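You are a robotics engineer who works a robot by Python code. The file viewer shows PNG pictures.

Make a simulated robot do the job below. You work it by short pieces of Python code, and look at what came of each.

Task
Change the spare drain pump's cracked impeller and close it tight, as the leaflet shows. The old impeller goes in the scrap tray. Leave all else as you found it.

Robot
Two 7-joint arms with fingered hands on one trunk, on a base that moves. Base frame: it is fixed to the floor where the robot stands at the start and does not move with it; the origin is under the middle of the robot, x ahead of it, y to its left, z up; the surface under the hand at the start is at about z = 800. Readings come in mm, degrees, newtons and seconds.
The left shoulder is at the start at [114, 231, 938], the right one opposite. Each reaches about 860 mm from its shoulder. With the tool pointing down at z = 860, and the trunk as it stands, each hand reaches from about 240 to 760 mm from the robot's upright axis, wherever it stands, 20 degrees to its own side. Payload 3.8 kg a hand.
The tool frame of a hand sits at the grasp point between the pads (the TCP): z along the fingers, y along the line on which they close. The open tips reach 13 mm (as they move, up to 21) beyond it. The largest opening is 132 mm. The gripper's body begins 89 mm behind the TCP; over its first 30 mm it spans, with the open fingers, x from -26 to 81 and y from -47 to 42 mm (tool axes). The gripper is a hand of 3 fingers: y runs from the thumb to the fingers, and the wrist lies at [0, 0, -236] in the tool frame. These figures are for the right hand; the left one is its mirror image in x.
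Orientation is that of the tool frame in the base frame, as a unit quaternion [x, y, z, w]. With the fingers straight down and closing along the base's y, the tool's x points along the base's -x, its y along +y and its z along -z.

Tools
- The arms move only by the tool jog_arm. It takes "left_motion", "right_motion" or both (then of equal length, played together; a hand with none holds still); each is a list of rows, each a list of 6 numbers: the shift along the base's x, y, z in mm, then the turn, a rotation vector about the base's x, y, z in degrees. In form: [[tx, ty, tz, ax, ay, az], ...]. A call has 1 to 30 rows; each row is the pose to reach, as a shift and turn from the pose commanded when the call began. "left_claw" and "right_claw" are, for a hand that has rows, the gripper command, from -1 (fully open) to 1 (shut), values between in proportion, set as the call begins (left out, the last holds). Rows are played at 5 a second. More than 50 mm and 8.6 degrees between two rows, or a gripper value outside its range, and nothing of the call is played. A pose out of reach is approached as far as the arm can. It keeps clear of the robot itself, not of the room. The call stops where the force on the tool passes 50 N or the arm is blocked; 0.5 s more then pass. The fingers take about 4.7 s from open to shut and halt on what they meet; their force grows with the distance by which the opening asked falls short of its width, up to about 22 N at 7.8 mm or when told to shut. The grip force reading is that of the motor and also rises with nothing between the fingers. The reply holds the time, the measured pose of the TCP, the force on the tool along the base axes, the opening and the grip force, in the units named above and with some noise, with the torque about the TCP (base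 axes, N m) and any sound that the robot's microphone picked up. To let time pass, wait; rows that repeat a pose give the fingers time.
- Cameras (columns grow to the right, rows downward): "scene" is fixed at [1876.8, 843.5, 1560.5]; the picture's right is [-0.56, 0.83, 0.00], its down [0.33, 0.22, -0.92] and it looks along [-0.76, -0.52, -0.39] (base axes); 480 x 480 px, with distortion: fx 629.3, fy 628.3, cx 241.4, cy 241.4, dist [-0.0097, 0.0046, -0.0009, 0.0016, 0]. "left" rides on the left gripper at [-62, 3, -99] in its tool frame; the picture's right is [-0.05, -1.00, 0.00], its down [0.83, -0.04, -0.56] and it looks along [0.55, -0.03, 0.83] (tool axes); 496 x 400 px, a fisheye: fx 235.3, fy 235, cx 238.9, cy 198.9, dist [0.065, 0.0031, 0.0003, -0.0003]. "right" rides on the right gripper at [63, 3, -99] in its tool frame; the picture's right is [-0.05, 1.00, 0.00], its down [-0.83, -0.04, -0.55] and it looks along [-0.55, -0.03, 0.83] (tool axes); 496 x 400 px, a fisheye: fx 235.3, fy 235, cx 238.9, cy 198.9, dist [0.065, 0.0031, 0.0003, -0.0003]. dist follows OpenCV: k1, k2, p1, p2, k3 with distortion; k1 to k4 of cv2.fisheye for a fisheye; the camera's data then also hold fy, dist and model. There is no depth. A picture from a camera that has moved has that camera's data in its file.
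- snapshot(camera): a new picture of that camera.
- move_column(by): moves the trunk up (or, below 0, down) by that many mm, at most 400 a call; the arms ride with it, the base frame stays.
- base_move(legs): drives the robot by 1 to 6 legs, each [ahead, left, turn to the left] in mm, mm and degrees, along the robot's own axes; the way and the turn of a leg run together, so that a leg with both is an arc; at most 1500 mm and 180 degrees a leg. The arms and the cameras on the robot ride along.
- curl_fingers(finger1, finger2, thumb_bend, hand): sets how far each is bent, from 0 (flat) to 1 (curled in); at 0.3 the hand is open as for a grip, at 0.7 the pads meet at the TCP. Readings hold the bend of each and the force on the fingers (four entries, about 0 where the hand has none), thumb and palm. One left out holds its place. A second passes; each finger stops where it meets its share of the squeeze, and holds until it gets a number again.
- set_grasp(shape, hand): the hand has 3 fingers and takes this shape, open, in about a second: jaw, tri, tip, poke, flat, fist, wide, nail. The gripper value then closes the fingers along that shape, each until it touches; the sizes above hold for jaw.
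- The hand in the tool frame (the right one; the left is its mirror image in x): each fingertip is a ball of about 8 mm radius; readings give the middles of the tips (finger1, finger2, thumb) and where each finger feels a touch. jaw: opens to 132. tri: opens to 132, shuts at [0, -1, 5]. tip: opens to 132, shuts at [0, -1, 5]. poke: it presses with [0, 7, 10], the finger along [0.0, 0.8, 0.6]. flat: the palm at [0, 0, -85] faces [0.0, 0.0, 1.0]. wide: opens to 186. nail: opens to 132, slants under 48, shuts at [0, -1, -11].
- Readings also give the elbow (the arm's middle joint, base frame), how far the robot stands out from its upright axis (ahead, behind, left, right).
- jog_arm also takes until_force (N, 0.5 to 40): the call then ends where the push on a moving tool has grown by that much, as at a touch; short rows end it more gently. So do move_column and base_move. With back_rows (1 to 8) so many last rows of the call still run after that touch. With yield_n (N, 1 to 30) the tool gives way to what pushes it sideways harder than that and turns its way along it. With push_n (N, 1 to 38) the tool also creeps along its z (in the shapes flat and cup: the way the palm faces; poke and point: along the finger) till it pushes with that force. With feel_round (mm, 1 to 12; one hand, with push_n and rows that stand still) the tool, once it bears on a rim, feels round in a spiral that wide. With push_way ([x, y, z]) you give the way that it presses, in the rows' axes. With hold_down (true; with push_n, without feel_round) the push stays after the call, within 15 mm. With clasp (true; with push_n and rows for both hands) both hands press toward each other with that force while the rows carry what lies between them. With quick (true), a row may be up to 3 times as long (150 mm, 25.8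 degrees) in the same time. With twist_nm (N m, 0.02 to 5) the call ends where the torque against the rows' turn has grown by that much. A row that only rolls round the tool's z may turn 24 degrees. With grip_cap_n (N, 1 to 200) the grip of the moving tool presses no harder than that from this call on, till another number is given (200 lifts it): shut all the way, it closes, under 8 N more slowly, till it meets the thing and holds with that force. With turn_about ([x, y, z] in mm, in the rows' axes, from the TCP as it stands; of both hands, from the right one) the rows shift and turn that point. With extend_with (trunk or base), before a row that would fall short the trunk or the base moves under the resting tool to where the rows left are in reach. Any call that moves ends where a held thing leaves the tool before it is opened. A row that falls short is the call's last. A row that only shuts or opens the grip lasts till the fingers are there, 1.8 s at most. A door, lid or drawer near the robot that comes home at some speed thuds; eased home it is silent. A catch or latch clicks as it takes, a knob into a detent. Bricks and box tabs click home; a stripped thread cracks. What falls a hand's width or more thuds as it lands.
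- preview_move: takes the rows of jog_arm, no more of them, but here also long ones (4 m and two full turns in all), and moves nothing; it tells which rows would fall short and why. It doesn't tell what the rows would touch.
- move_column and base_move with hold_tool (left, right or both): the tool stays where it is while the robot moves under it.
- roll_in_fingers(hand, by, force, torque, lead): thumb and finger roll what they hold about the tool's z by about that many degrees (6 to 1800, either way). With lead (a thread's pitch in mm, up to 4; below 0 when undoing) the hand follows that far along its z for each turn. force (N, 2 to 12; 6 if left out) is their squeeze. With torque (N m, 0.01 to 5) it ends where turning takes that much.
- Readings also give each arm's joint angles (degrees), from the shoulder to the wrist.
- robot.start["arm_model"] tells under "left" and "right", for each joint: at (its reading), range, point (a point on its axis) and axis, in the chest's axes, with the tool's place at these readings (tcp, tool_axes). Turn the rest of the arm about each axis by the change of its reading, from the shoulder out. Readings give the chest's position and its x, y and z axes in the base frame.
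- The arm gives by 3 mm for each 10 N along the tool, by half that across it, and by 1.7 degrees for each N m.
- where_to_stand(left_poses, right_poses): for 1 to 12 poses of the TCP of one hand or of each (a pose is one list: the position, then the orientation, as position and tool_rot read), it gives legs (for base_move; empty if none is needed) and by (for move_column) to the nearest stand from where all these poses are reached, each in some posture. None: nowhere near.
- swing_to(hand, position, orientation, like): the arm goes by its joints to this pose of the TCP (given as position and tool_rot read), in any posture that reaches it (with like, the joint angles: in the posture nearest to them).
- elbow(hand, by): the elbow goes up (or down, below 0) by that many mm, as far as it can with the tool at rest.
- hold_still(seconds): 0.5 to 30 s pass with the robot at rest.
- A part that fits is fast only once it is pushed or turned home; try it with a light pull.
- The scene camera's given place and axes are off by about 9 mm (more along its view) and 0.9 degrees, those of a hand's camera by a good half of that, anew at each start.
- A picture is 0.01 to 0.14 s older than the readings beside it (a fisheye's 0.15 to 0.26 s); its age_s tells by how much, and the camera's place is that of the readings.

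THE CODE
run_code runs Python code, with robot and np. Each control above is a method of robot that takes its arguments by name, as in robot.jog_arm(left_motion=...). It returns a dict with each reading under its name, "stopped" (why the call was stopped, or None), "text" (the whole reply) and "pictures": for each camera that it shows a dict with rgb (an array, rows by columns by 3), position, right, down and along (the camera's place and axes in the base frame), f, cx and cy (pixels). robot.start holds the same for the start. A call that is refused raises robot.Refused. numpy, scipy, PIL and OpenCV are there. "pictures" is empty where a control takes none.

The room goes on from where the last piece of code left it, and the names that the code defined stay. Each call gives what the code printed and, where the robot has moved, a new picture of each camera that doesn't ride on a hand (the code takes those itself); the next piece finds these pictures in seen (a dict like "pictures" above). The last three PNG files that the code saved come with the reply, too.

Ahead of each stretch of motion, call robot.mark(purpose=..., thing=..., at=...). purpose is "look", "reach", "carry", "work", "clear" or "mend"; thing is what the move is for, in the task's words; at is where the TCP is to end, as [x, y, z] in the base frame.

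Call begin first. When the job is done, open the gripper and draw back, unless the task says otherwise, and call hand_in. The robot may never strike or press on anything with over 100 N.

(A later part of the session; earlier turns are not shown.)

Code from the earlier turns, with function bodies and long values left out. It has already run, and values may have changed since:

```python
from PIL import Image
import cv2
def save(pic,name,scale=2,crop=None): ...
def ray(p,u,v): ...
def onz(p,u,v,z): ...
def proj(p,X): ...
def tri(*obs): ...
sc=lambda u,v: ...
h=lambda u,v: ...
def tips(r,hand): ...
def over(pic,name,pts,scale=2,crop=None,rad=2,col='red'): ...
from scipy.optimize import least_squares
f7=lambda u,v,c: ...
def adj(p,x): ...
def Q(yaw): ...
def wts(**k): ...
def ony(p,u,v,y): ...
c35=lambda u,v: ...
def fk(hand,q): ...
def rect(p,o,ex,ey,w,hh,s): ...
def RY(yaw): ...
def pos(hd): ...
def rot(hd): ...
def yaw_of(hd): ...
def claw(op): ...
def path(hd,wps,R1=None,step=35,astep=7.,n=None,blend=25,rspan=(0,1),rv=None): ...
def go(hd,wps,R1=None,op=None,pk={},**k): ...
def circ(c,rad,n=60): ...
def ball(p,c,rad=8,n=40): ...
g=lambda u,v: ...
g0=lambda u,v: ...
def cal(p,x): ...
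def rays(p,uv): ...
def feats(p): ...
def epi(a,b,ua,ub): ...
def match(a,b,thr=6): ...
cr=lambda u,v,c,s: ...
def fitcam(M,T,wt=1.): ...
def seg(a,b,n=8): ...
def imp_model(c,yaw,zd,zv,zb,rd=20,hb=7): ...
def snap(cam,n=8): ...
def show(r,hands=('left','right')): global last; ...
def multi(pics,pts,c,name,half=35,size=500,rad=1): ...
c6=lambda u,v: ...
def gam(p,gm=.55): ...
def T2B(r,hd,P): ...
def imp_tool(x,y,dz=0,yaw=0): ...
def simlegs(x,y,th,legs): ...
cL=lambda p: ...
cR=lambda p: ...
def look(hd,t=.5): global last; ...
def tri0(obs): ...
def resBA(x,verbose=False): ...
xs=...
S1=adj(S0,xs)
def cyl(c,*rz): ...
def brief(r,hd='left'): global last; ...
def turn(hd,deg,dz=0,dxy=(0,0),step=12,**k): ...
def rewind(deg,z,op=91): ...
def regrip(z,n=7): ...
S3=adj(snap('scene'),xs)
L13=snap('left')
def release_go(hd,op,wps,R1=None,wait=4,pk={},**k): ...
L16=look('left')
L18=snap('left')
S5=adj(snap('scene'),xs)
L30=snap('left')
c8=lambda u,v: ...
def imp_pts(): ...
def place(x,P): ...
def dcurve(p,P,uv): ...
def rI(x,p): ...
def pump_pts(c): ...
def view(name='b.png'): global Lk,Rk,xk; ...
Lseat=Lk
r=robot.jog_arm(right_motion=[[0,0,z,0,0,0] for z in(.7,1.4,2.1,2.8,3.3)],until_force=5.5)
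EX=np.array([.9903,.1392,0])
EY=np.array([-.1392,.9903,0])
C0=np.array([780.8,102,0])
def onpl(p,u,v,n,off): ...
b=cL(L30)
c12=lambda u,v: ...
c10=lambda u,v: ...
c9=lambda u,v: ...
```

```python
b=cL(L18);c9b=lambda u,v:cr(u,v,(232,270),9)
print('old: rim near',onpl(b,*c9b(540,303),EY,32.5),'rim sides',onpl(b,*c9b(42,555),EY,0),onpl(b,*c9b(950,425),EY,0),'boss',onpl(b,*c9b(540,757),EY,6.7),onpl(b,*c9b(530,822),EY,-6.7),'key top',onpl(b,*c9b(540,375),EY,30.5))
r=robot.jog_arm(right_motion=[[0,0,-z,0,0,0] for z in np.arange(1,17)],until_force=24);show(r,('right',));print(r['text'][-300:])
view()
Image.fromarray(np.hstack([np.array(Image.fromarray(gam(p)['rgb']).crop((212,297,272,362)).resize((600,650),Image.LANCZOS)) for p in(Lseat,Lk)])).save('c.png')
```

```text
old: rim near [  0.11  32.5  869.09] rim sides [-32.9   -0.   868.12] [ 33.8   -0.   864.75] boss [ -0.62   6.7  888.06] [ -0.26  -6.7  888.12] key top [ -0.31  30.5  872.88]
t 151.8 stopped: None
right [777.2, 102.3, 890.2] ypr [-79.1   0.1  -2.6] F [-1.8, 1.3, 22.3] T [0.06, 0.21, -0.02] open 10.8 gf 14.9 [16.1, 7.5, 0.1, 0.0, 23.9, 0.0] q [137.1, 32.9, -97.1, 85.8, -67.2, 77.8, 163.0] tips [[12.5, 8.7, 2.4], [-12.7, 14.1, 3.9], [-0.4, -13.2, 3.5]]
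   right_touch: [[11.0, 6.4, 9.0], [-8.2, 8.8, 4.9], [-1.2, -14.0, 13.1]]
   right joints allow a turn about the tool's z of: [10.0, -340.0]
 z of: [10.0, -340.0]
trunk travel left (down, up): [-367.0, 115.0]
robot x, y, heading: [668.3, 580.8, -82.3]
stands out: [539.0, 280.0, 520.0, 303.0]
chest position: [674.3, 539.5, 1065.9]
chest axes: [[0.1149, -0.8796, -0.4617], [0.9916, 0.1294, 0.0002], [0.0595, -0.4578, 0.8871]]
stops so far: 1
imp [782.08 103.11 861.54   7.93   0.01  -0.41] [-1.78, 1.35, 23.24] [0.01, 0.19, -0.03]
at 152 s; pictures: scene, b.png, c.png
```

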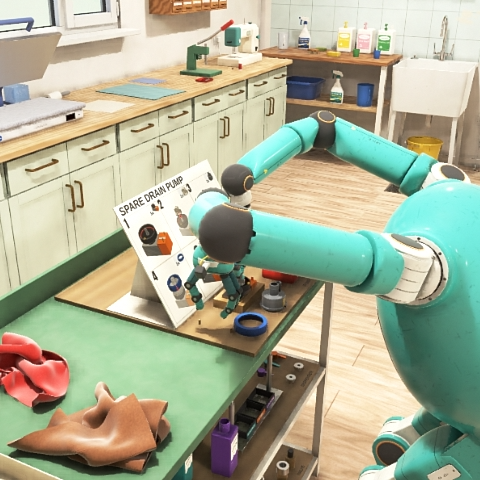

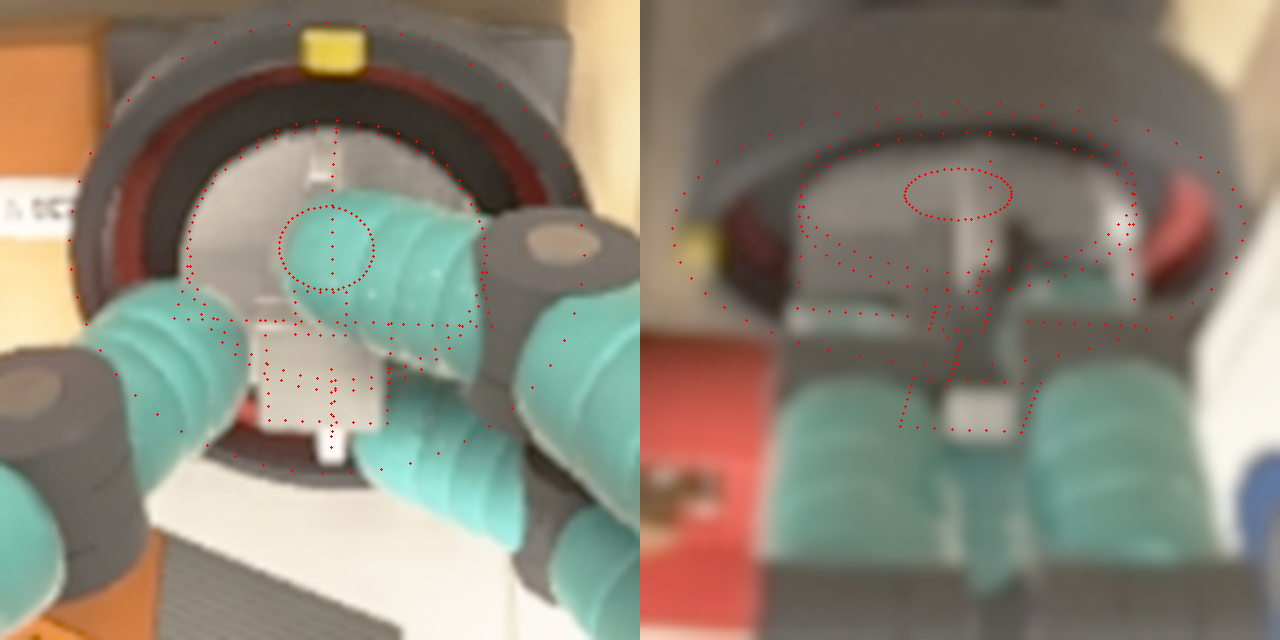

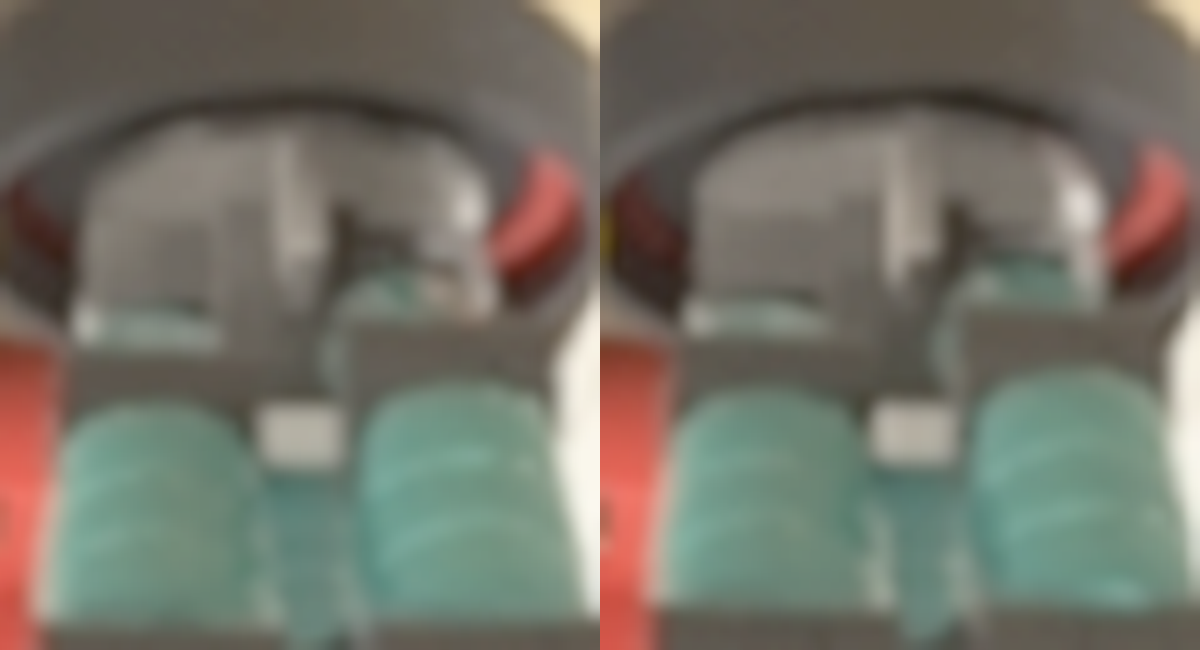

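```python
robot.mark(purpose='clear',thing='new impeller',at=[520,140,1040])
r=robot.jog_arm(right_motion=[[0,0,z,0,0,0] for z in(3,6,8.5)]);brief(r,'right')
r=release_go('right',42,[pos('right')+[0,0,55],[520,140,1040]],RY(-82),wait=6,pk=dict(step=30,blend=25),grip_cap_n=200)
Lk=look('left')
Image.fromarray(np.hstack([np.array(Image.fromarray(gam(p)['rgb']).crop((212,297,272,362)).resize((600,650),Image.LANCZOS)) for p in(Lseat,Lk)])).save('c.png')
R15=snap('right');save(R15,'r.png')
```

```text
153.2 None [777.1, 102.2, 890.5] yaw -79.0 F [0.5, 1.3, 6.8] None T [0.0, 0.03, -0.02] op 10.7 gf 15.1 j7 162.9 []
158.3 None [517.4, 140.5, 1034.1] yaw -82.0 F [-0.3, -0.4, -0.4] None T [-0.02, 0.01, 0.03] op 41.5 gf 0.1 j7 152.8 []
at 159 s; pictures: scene, c.png, r.png
```

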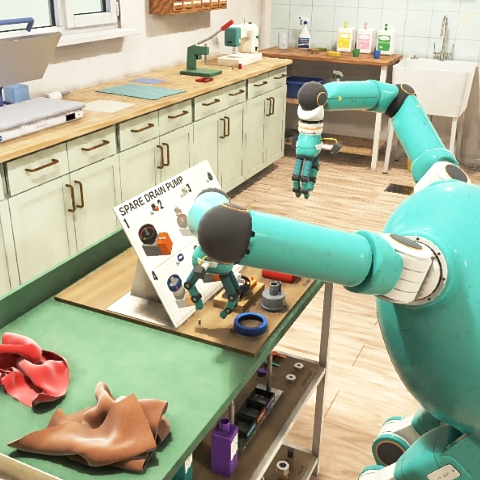

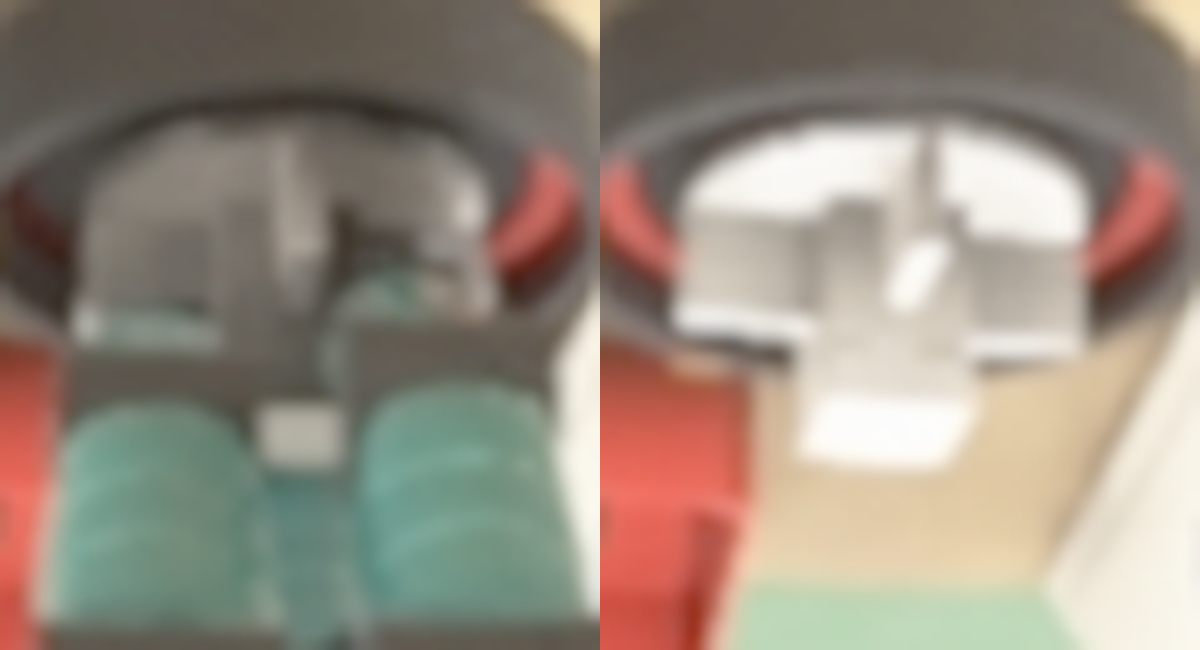

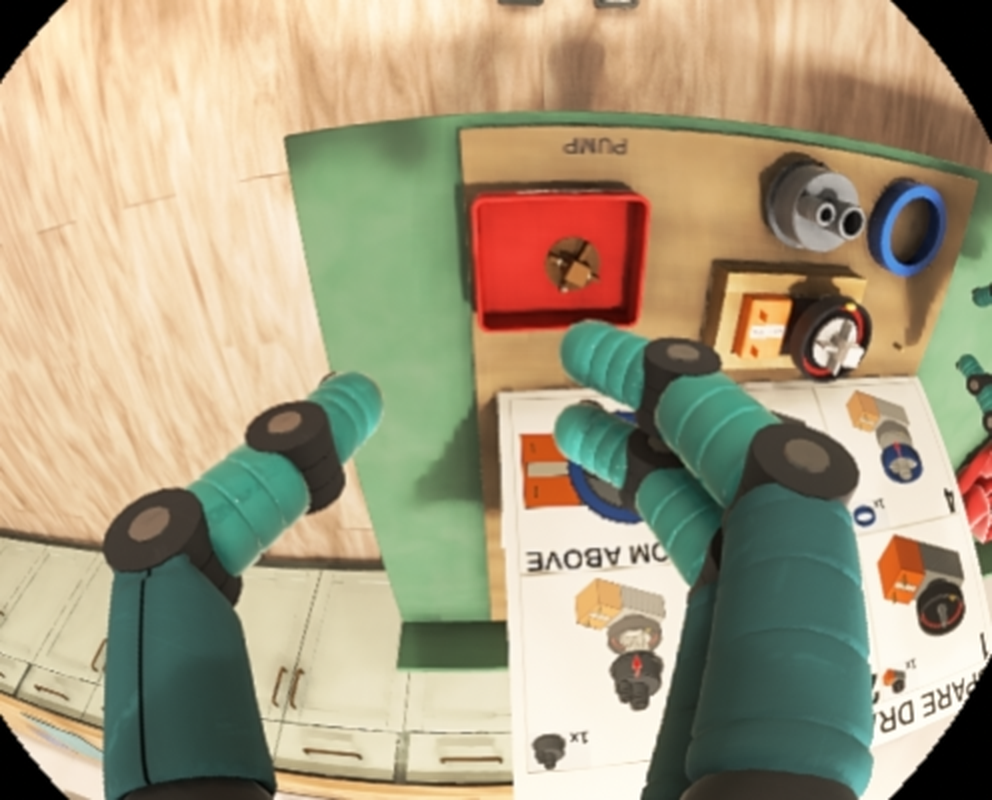

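```python
robot.mark(purpose='reach',thing='pump cover',at=[749.7,184.7,839])
r=go('left',[[870,175,925],[749.7,184.7,920],[749.7,184.7,872]],RY(90),op=72,pk=dict(blend=28,n=14,rspan=(0,.8)))
L31=look('left');brief(last)
multi([gam(cL(L31)),gam(cL(L18))],cyl([749,183.5],(11,871.5),(27.5,845)),[749,184,840],'a.png',half=50,size=560)
multi([gam(S5),gam(adj(snap('scene',16),xs))],imp_model([780.7,101],8,864,877,887.5,19.3,6.75),[781,101,875],'b.png',half=40,size=560)
```

```text
t 162.1 stopped: None
left [750.0, 186.2, 874.5] ypr [90.  -0.1 -0.1] F [-0.7, 0.0, 0.0] T [0.01, 0.02, -0.01] open 70.9 gf 0.2 [0.0, 0.0, 0.0, 0.0, 0.1, 0.1] q [141.1, 48.8, -102.5, 117.1, -70.6, 66.3, 171.9] tips [[-11.9, 43.4, 5.3], [12.8, 42.8, 5.3], [0.2, -44.6, 3.8]]
   left joints allow a turn about the tool's z of: [350.0, 0.0]
162.6 None [750.0, 186.0, 874.3] yaw 89.8 F [0.2, 1.3, 0.0] [-0.25, -0.23, 0.16] T [0.0, 0.01, -0.03] op 70.9 gf 0.1 j7 171.9 []
at 163 s; pictures: scene, a.png, b.png
```

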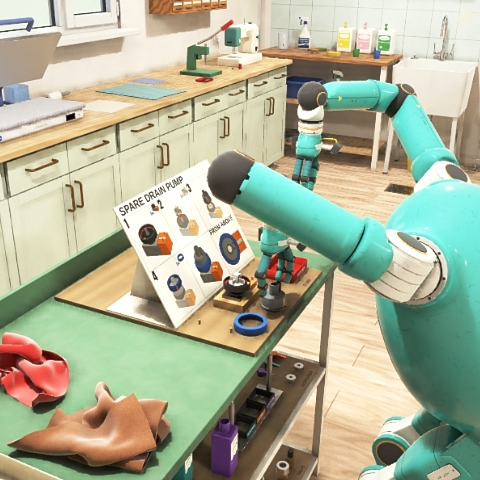

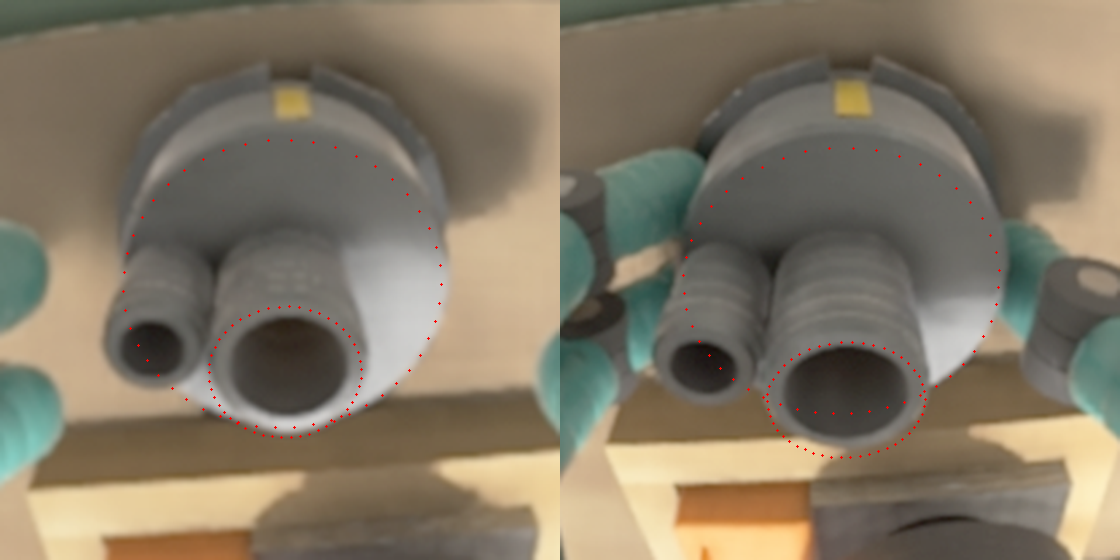

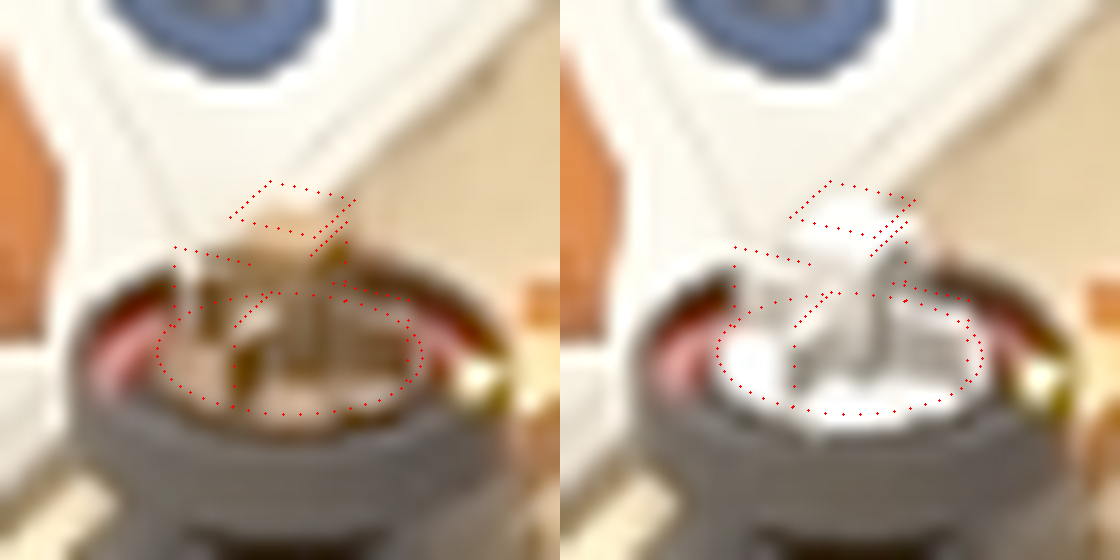

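```python
r=go('left',[[750,184.7,840]],None,pk=dict(step=14))
r=robot.jog_arm(left_motion=[[0]*6]*7,left_claw=1);show(r,('left',))
L32=snap('left')
assert 42<r['left_opening']<54
robot.mark(purpose='carry',thing='pump cover',at=[781.8,101.7,889.5])
r=go('left',[pos('left')+[0,0,108],[781.8,101.7,948],[781.8,101.7,912]],RY(98.2),pk=dict(step=24,blend=22,rspan=(.45,.85)))
L33=look('left');brief(last)
def side(ps,crop,s,name,gm=.7):
    Image.fromarray(np.hstack([np.array(Image.fromarray(gam(p,gm)['rgb']).crop(crop).resize((int((crop[2]-crop[0])*s),int((crop[3]-crop[1])*s)),Image.LANCZOS)) for p in ps])).save(name)
side([L16,L33],(150,70,350,270),3.2,'a.png')
multi([gam(cR(snap('right'))),gam(adj(snap('scene'),xs))],[],[781,101,885],'b.png',half=50,size=560)
```

```text
t 163.8 stopped: None
left [752.0, 183.0, 840.0] ypr [89.8 -0.2 -0.2] F [0.1, -0.1, 0.7] T [-0.04, 0.02, 0.01] open 70.9 gf 0.1 [0.0, 0.1, 0.0, 0.0, 0.1, 0.1] q [141.7, 46.0, -109.0, 116.9, -72.7, 59.7, 172.3] tips [[-11.9, 43.4, 5.3], [12.8, 42.8, 5.3], [0.2, -44.6, 3.8]]
   left joints allow a turn about the tool's z of: [350.0, 0.0]
t 166.5 stopped: None
left [752.0, 183.0, 839.8] ypr [89.8 -0.2 -0.2] F [0.2, -0.4, -0.4] T [-0.01, -0.01, 0.03] open 47.3 gf 22.2 [11.4, 9.1, 0.1, 0.1, 20.6, 0.0] q [141.7, 45.9, -109.0, 116.9, -72.7, 59.7, 172.4] tips [[-11.5, 32.5, 4.5], [11.9, 30.6, 4.4], [0.2, -32.1, 4.1]]
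   left_mean force: [0.01, 0.13, 0.02]
   left_touch: [[-11.7, 28.1, 5.2], [8.8, 25.9, 4.8], [-1.3, -26.6, 3.9]]
   right_mean force: [0.17, -0.1, 0.12]
   left joints allow a turn about the tool's z of: [350.0, 0.0]
t 168.9 stopped: None
left [779.8, 102.1, 911.1] ypr [98.4  0.1 -0.1] F [0.2, 0.3, -0.1] T [0.01, 0.0, 0.0] open 47.3 gf 22.4 [11.3, 9.0, 0.1, 0.1, 20.3, 0.0] q [143.7, 49.7, -106.2, 99.8, -62.7, 71.1, 161.0] tips [[-11.5, 32.5, 4.5], [11.9, 30.6, 4.4], [0.2, -32.1, 4.1]]
   left_touch: [[-11.1, 28.0, 5.3], [8.2, 25.4, 5.0], [-0.6, -24.9, 3.8]]
   left joints allow a turn about the tool's z of: [340.0, -40.0]
169.4 None [779.9, 102.1, 911.6] yaw 98.4 F [0.6, -0.2, -0.7] [0.18, 0.01, -0.62] T [0.01, 0.02, 0.0] op 47.3 gf 21.8 j7 161.0 []
at 169 s; pictures: scene, a.png, b.png
```

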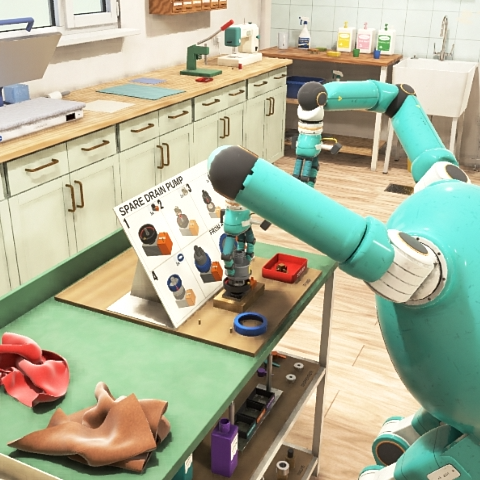

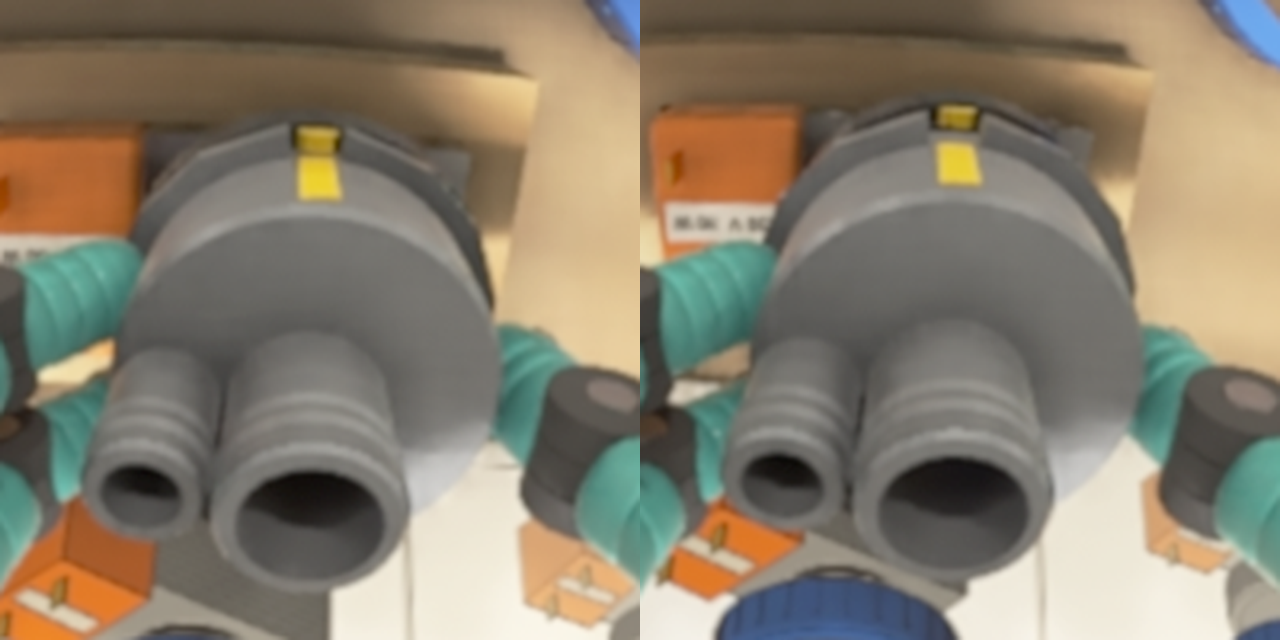

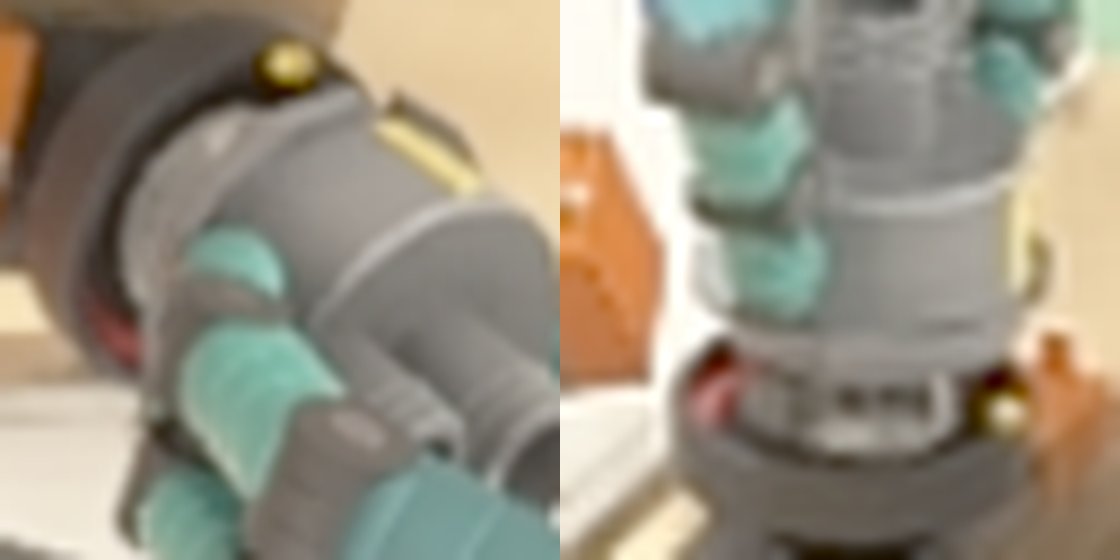

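```python
def keypos(p,z=871.5):
    u,v=proj(p,[776.6,132.2,z])[0];im=p['rgb'].astype(float)
    yl=(im[...,0]+im[...,1])/2-im[...,2]*1.3;yl=np.where(im[...,1]>.65*im[...,0],yl,0)
    U,V=np.meshgrid(np.arange(im.shape[1]),np.arange(im.shape[0]));m=(abs(U-u)<14)&(abs(V-v)<14)
    from scipy import ndimage as ni
    lab,n=ni.label((yl>.45*yl[m].max())&m);cs=ni.center_of_mass(yl,lab,range(1,n+1));v,u=min(cs)
    return onz(p,u,v,z),(u,v)
c32=lambda u,v:cr(u,v,(150,70),3.2)
k0=onz(cL(L16),*c32(319,139),871.5);s0=onz(cL(L16),*c32(310,522),889.5+32.5);m0=onz(cL(L16),*c32(321,198),889.5+2)
k1=onz(cL(L33),*c32(317,117),871.5);s1=onz(cL(L33),*c32(313,509),911.6+31.4);m1=onz(cL(L33),*c32(321,184),911.6+.9)
print(k0,s0,m0,s0-k0,m0-k0);print(k1,s1,m1,s1-k1,m1-k1,keypos(cL(L33)))
d=((s0-k0)-(s1-k1)+(m0-k0)-(m1-k1))/2;print(d)
r=robot.jog_arm(left_motion=[[d[0]*t,d[1]*t,-z,0,0,0] for t,z in((.4,3),(.8,7),(1,11),(1,13.5))]);brief(r)
L34=look('left');brief(last);print(keypos(cL(L34)))
side([L16,L34],(150,70,350,270),3.2,'a.png')
```

```text
[776.51 131.91 871.5 ] [780.41  99.5  922.  ] [776.69 128.41 891.5 ] [  3.91 -32.41  50.5 ] [ 0.18 -3.5  20.  ]
[774.77 132.5  871.5 ] [778.01 103.15 943.  ] [773.9  131.72 912.5 ] [  3.24 -29.35  71.5 ] [-0.86 -0.78 41.  ] (array([774.89, 132.47, 871.5 ]), (np.float64(248.9245419684704), np.float64(106.30127822752452)))
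[  0.86  -2.89 -21.  ]
170.4 None [781.6, 98.8, 896.7] yaw 98.4 F [-0.1, -0.3, -0.7] None T [-0.03, -0.02, 0.02] op 47.3 gf 21.6 j7 161.2 []
170.9 None [781.4, 98.9, 896.8] yaw 98.4 F [0.1, -1.1, -0.5] [0.11, 0.07, 0.18] T [-0.03, 0.01, 0.02] op 47.3 gf 22.0 j7 161.2 []
(array([774.26, 133.28, 871.5 ]), (np.float64(246.96984410937904), np.float64(106.8495612914218)))
at 171 s; pictures: scene, a.png
```

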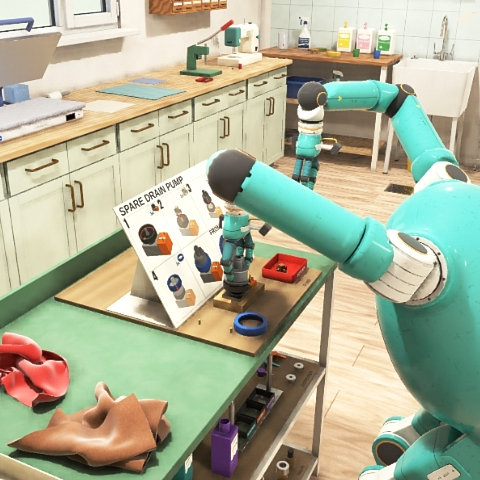

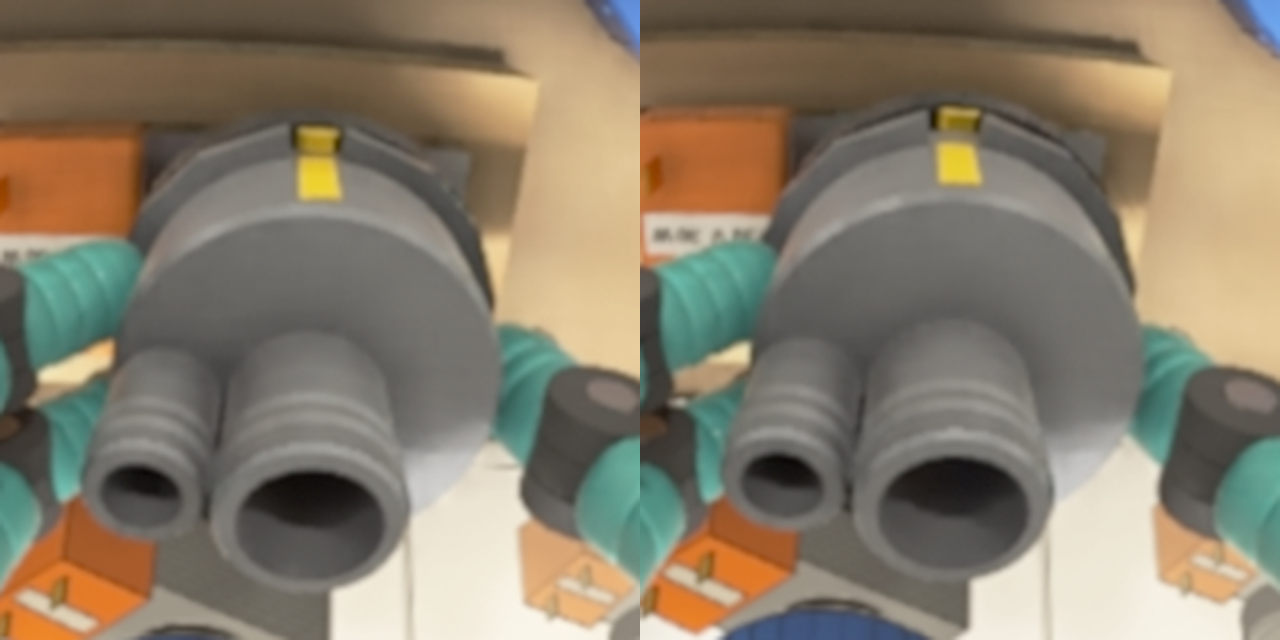

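```python
k1=onz(cL(L34),*c32(319,119),871.5);s1=onz(cL(L34),*c32(313,509),896.8+31.4);m1=onz(cL(L34),*c32(321,184),896.8+.9)
d=((s0-k0)-(s1-k1)+(m0-k0)-(m1-k1))/2;print(d)
robot.mark(purpose='work',thing='pump cover',at=[781.4,99,890])
r=robot.jog_arm(left_motion=[[d[0]*.7,d[1]*.7,-z,0,0,0] for z in np.arange(1,15)*1.3],until_force=12);show(r,('left',))
L35=look('left');brief(last)
side([L16,L35],(150,70,350,270),3.2,'a.png')
multi([gam(cR(snap('right'))),gam(adj(snap('scene'),xs))],cyl([780.7,102.4],(11,922),(27.5,895.5)),[781,101,885],'b.png',half=50,size=560)
```

```text
[ 0.05 -0.26 -6.2 ]
t 174.0 stopped: stopped in row 13 (left hand): the force on the tool changed by as much as was asked; the commanded pose now lies on the row's line, as far along as the tool got
left [780.0, 99.1, 889.9] ypr [98.4  0.2  0.1] F [0.5, -1.0, 2.1] T [0.05, 0.03, -0.01] open 47.3 gf 22.1 [11.9, 9.8, 0.0, 0.0, 22.1, 0.0] q [141.7, 49.0, -107.0, 100.0, -64.7, 68.9, 161.5] tips [[-11.5, 32.5, 4.5], [11.9, 30.6, 4.4], [0.2, -32.1, 4.1]]
   left_touch: [[-11.1, 27.8, 4.8], [8.6, 25.7, 4.8], [-1.4, -25.6, 4.5]]
   left joints allow a turn about the tool's z of: [340.0, -40.0]
174.5 None [780.0, 99.1, 889.9] yaw 98.4 F [0.5, -0.5, 2.4] [0.28, -0.42, 2.22] T [0.0, 0.02, -0.04] op 47.3 gf 21.8 j7 161.5 []
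at 174 s; pictures: scene, a.png, b.png
```

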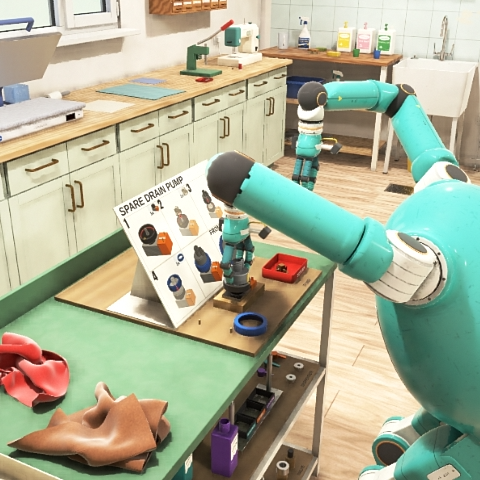

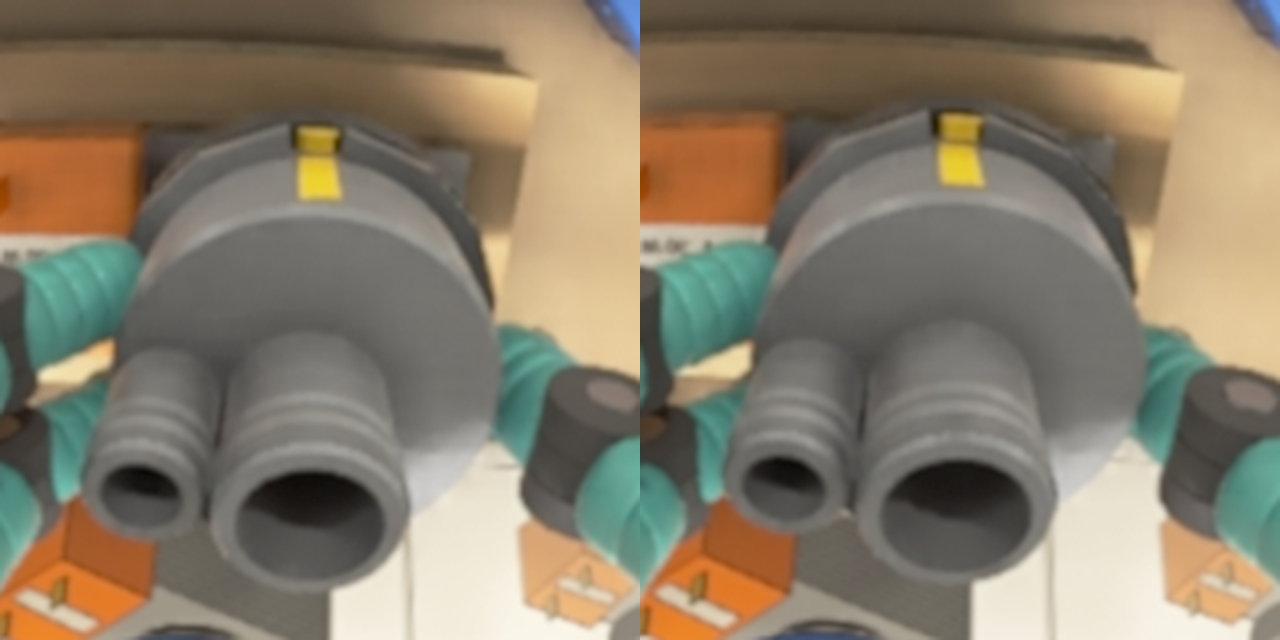

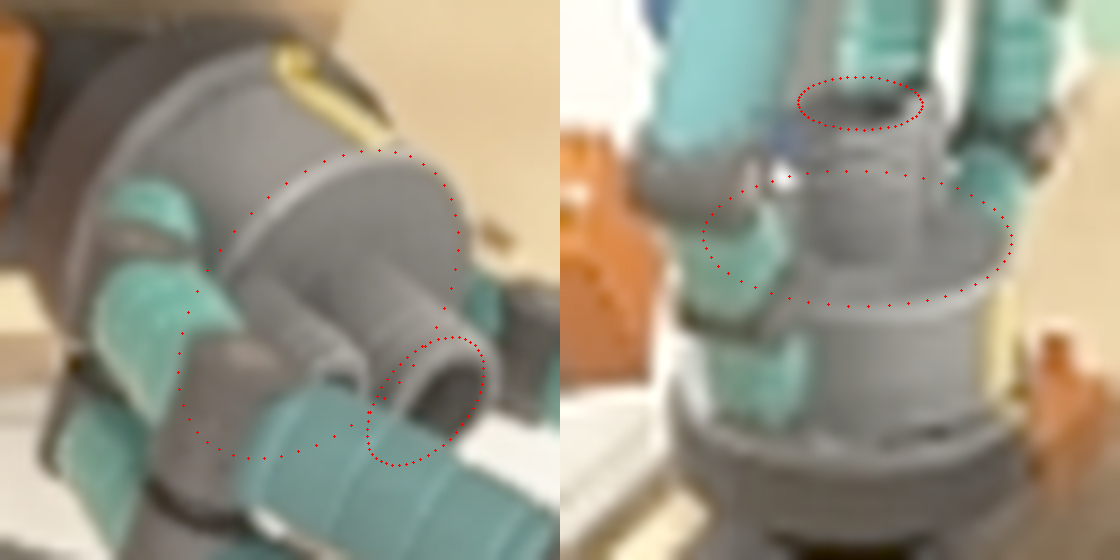

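```python
robot.mark(purpose='clear',thing='pump cover',at=[780,99,945])
r=release_go('left',94,[pos('left')+[0,0,52]],wait=5,pk=dict(step=18))
robot.mark(purpose='reach',thing='blue ring',at=[858,192.5,827.5])
r=go('left',[[858,192.5,940],[858,192.5,856]],RY(86),pk=dict(blend=35,step=26))
L36=look('left');brief(last)
def bluefit(p,c,z,r0=38.):
    """fit the centre of the ring's top from its inner and far outer edges"""
    im=p['rgb'].astype(np.float32);bl=(im[...,2]-im[...,0])/(im.sum(2)+30);P=[]
    for a in np.radians(np.arange(0,360,6)):
        e=np.array([np.cos(a),np.sin(a),0]);cam=p['position']-np.r_[c,z];cam[2]=0
        if e@cam>r0*.6: continue
        rs=np.arange(r0-5,r0+6,.1);uv=proj(p,np.r_[c,z]+np.outer(rs,e)).astype(np.float32)
        v=cv2.remap(bl,uv[None,:,0],uv[None,:,1],cv2.INTER_LINEAR)[0]
        if v[:10].mean()-v[-10:].mean()<.15: continue
        k=np.argmax(v<(v[:10].mean()+v[-10:].mean())/2);P.append(np.array(c)+rs[k]*e[:2])
    P=np.array(P);s=least_squares(lambda x:np.linalg.norm(P-x[:2],axis=1)-x[2],[*c,r0],loss='soft_l1',f_scale=.3);return s.x,len(P),np.std(s.fun)
print(bluefit(cL(L36),[858,192.5],828.5),bluefit(cL(L13),[858,192.5],828.5))
multi([cL(L36)],cyl([858,192.5],(38,828.5),(28.5,828.5)),[858,192,825],'a.png',half=65,size=700)
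S8=adj(snap('scene'),xs)
multi([S1,S3,S8],cyl([780.7,102.4],(11,922),(27.5,895.5)),[781,101,885],'b.png',half=50,size=420)
```

```text
178.0 None [781.9, 100.3, 939.7] yaw 98.4 F [0.0, 0.8, 0.5] None T [0.0, -0.02, -0.03] op 93.3 gf 0.0 j7 159.5 []
t 180.1 stopped: None
left [857.7, 192.0, 857.8] ypr [85.9 -0.3  0.2] F [1.3, -0.8, 0.6] T [0.0, 0.01, -0.03] open 93.3 gf 0.1 [0.0, 0.0, 0.1, 0.1, 0.0, 0.0] q [140.3, 66.9, -109.9, 125.8, -75.3, 65.0, 157.7] tips [[-12.2, 55.0, 5.1], [11.2, 55.2, 5.1], [0.1, -56.4, 4.1]]
   left joints allow a turn about the tool's z of: [330.0, -30.0]
180.6 None [857.8, 192.2, 858.1] yaw 85.9 F [0.5, 0.5, 0.5] [0.11, 0.28, 0.21] T [0.0, 0.03, 0.02] op 93.3 gf 0.1 j7 157.7 []
(array([859.57, 191.18,  37.53]), 38, np.float64(0.18409279527958453)) (array([858.6 , 192.22,  38.37]), 33, np.float64(0.6137268023995329))
at 181 s; pictures: scene, a.png, b.png
```

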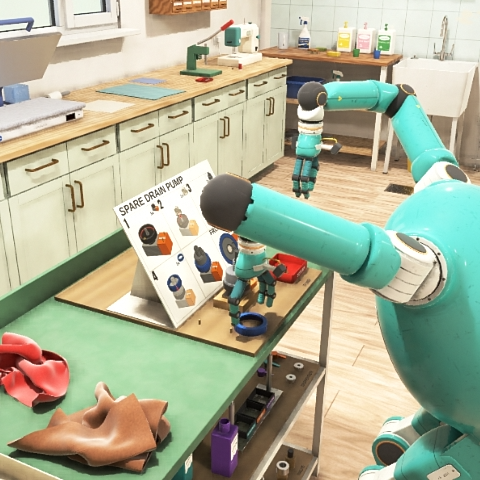

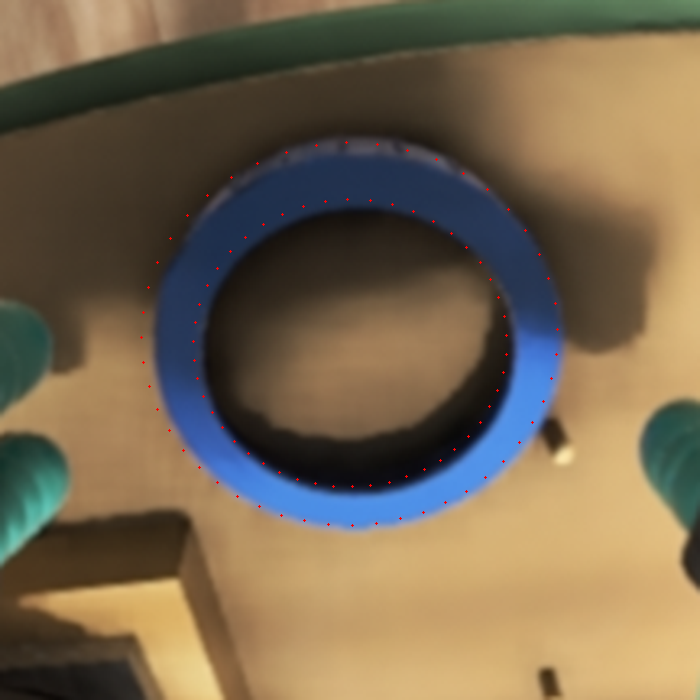

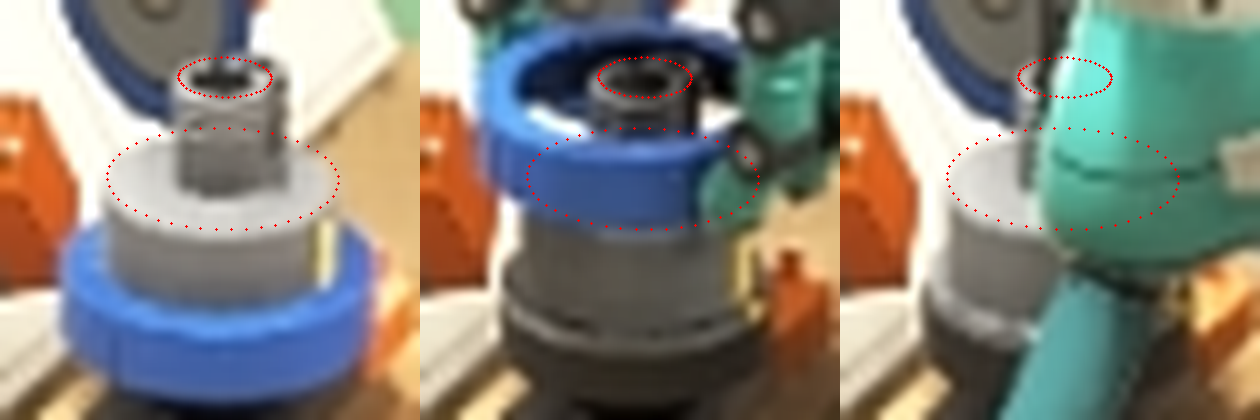

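```python
r=go('left',[[859,191.4,828]],None,pk=dict(step=10),until_force=4)
r=robot.jog_arm(left_motion=[[0]*6]*7,left_claw=1);show(r,('left',))
assert 60<r['left_opening']<72
L37=snap('left');ring_pick=dict(r);bf=bluefit(cL(L37),[859,191.5],828.5);print(bf)
ringT=rot('left').inv().apply(np.r_[bf[0][:2],828.5]-pos('left'));print(ringT)
robot.mark(purpose='carry',thing='blue ring',at=[780.5,101,881])
r=go('left',[pos('left')+[0,0,140],[780.5,101,968],[780.5,101,930]],RY(98),pk=dict(step=24,blend=22,rspan=(.4,.85)))
L38=look('left');brief(last)
def holefit(p,c,z=922.5,r0=8.4):
    im=p['rgb'].astype(np.float32).mean(2);P=[]
    for a in np.radians(np.arange(0,360,8)):
        e=np.array([np.cos(a),np.sin(a),0]);rs=np.arange(r0-3.2,r0+3.2,.1);uv=proj(p,np.r_[c,z]+np.outer(rs,e)).astype(np.float32)
        v=cv2.remap(im,uv[None,:,0],uv[None,:,1],cv2.INTER_CUBIC)[0];gv=np.convolve(np.gradient(np.log(v+8)),np.ones(7)/7,'same');P.append(np.array(c)+rs[np.argmax(gv)]*e[:2])
    P=np.array(P);s=least_squares(lambda x:np.linalg.norm(P-x[:2],axis=1)-x[2],[*c,r0],loss='soft_l1',f_scale=.2);return s.x,np.median(abs(s.fun))
hf=holefit(cL(L38),[780.5,101]);hf=holefit(cL(L38),hf[0][:2]);rc=pos('left')+rot('left').apply(ringT);print(hf,rc,bluefit(cL(L38),rc[:2],rc[2]))
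multi([gam(cL(L38),.7)],np.vstack([cyl(hf[0],(8.4,922.5),(27.5,896)),cyl(rc,(37.5,rc[2]),(28.5,rc[2]))]),[781,101,915],'a.png',half=55,size=850)
```

```text
t 182.4 stopped: None
left [858.9, 192.1, 827.2] ypr [85.9 -0.2  0.3] F [-0.4, 0.9, 0.2] T [0.0, 0.01, 0.0] open 93.3 gf 0.0 [0.0, 0.0, 0.0, 0.0, 0.0, 0.0] q [136.6, 65.3, -111.3, 125.6, -79.9, 62.2, 159.5] tips [[-12.2, 55.0, 5.1], [11.2, 55.2, 5.1], [0.1, -56.4, 4.1]]
   left joints allow a turn about the tool's z of: [330.0, -10.0]
t 185.3 stopped: None
left [858.9, 192.2, 827.1] ypr [85.9 -0.2  0.3] F [-0.4, -0.8, -0.1] T [-0.02, 0.01, -0.02] open 65.5 gf 22.0 [11.3, 10.3, 0.0, 0.1, 21.7, 0.1] q [136.6, 65.3, -111.4, 125.7, -79.9, 62.1, 159.5] tips [[-11.7, 40.6, 4.9], [12.5, 38.2, 4.9], [-0.2, -44.7, 3.8]]
   left_mean force: [0.0, 0.0, -0.04]
   left_touch: [[-11.3, 34.6, 4.7], [9.7, 33.3, 5.6], [-0.5, -37.9, 4.1]]
   right_mean force: [-0.05, -0.06, -0.03]
   left joints allow a turn about the tool's z of: [330.0, -10.0]
(array([861.41, 192.23,  37.78]), 31, np.float64(0.7577188281596194))
[-0.22 -2.49 -1.41]
t 188.3 stopped: None
left [779.2, 99.1, 928.8] ypr [97.9  0.1 -0.4] F [-0.1, 0.5, 0.5] T [0.0, 0.03, -0.01] open 65.4 gf 22.0 [11.4, 10.2, 0.0, 0.0, 21.7, 0.0] q [144.7, 49.6, -104.7, 98.0, -61.4, 74.0, 159.6] tips [[-11.7, 40.6, 4.9], [12.5, 38.2, 4.9], [-0.2, -44.7, 3.8]]
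   left_touch: [[-10.9, 35.3, 5.0], [10.2, 33.2, 5.2], [0.5, -37.7, 4.4]]
   left joints allow a turn about the tool's z of: [340.0, -40.0]
188.8 None [779.4, 99.2, 928.9] yaw 97.9 F [0.3, 0.1, -0.1] [-0.35, -0.2, -0.39] T [-0.03, 0.0, 0.02] op 65.4 gf 22.2 j7 159.6 []
(array([780.79, 102.13,   8.25]), np.float64(0.14130589250184578)) [781.83  99.76 930.33] (array([781.87, 101.27,  37.79]), 26, np.float64(0.43614552458242206))
at 189 s; pictures: scene, a.png
```

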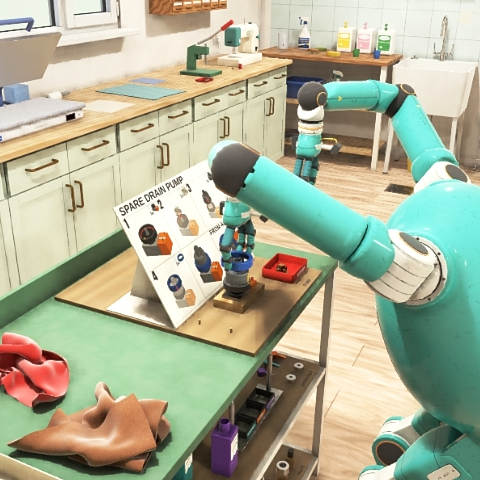

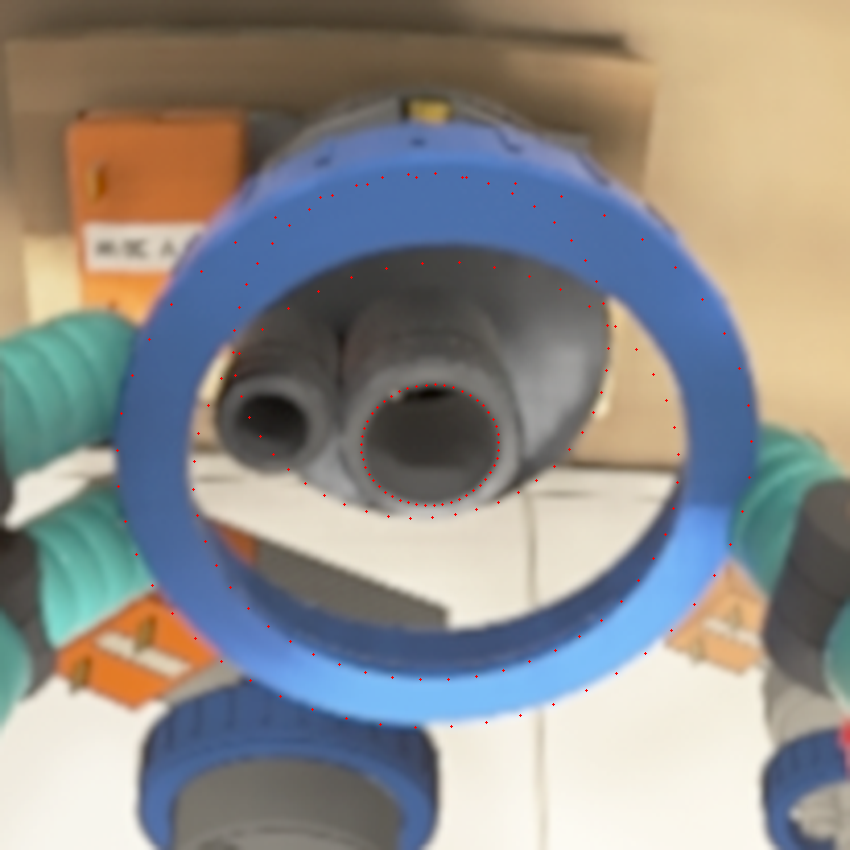

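```python
ringT=rot('left').inv().apply(np.array([781.8,101.3,930.3])-pos('left'));print(ringT)
r=robot.jog_arm(left_motion=[[-1*min(z/7,1),1.1*min(z/7,1),-z,0,0,0] for z in np.arange(1,11)*3.8],until_force=4);brief(r)
def ringview():
    global Lk
    Lk=look('left');brief(last)
    hf=holefit(cL(Lk),[780.5,101]);hf=holefit(cL(Lk),hf[0][:2]);rc=pos('left')+rot('left').apply(ringT);print(hf,rc)
    multi([gam(cL(Lk),.7),adj(snap('scene'),xs)],np.vstack([cyl(hf[0],(8.4,922.5),(27.5,896)),cyl(rc,(37.5,rc[2]),(29.5,rc[2]))]),[781,101,890],'a.png',half=58,size=600)
    return hf[0][:2]-rc[:2]
d=ringview()
```

```text
[-1.75 -2.67 -1.38]
191.2 None [778.1, 101.6, 891.2] yaw 97.9 F [1.1, -0.1, -0.2] None T [0.05, 0.01, -0.02] op 65.4 gf 21.6 j7 161.2 []
191.7 None [778.0, 101.6, 891.3] yaw 97.9 F [-0.6, 0.4, -0.1] [-0.09, -0.03, -0.37] T [0.02, 0.03, 0.03] op 65.4 gf 21.8 j7 161.2 []
(array([780.62, 100.82,   8.53]), np.float64(0.10978515294823588)) [780.4 103.7 892.7]
at 192 s; pictures: scene, a.png
```

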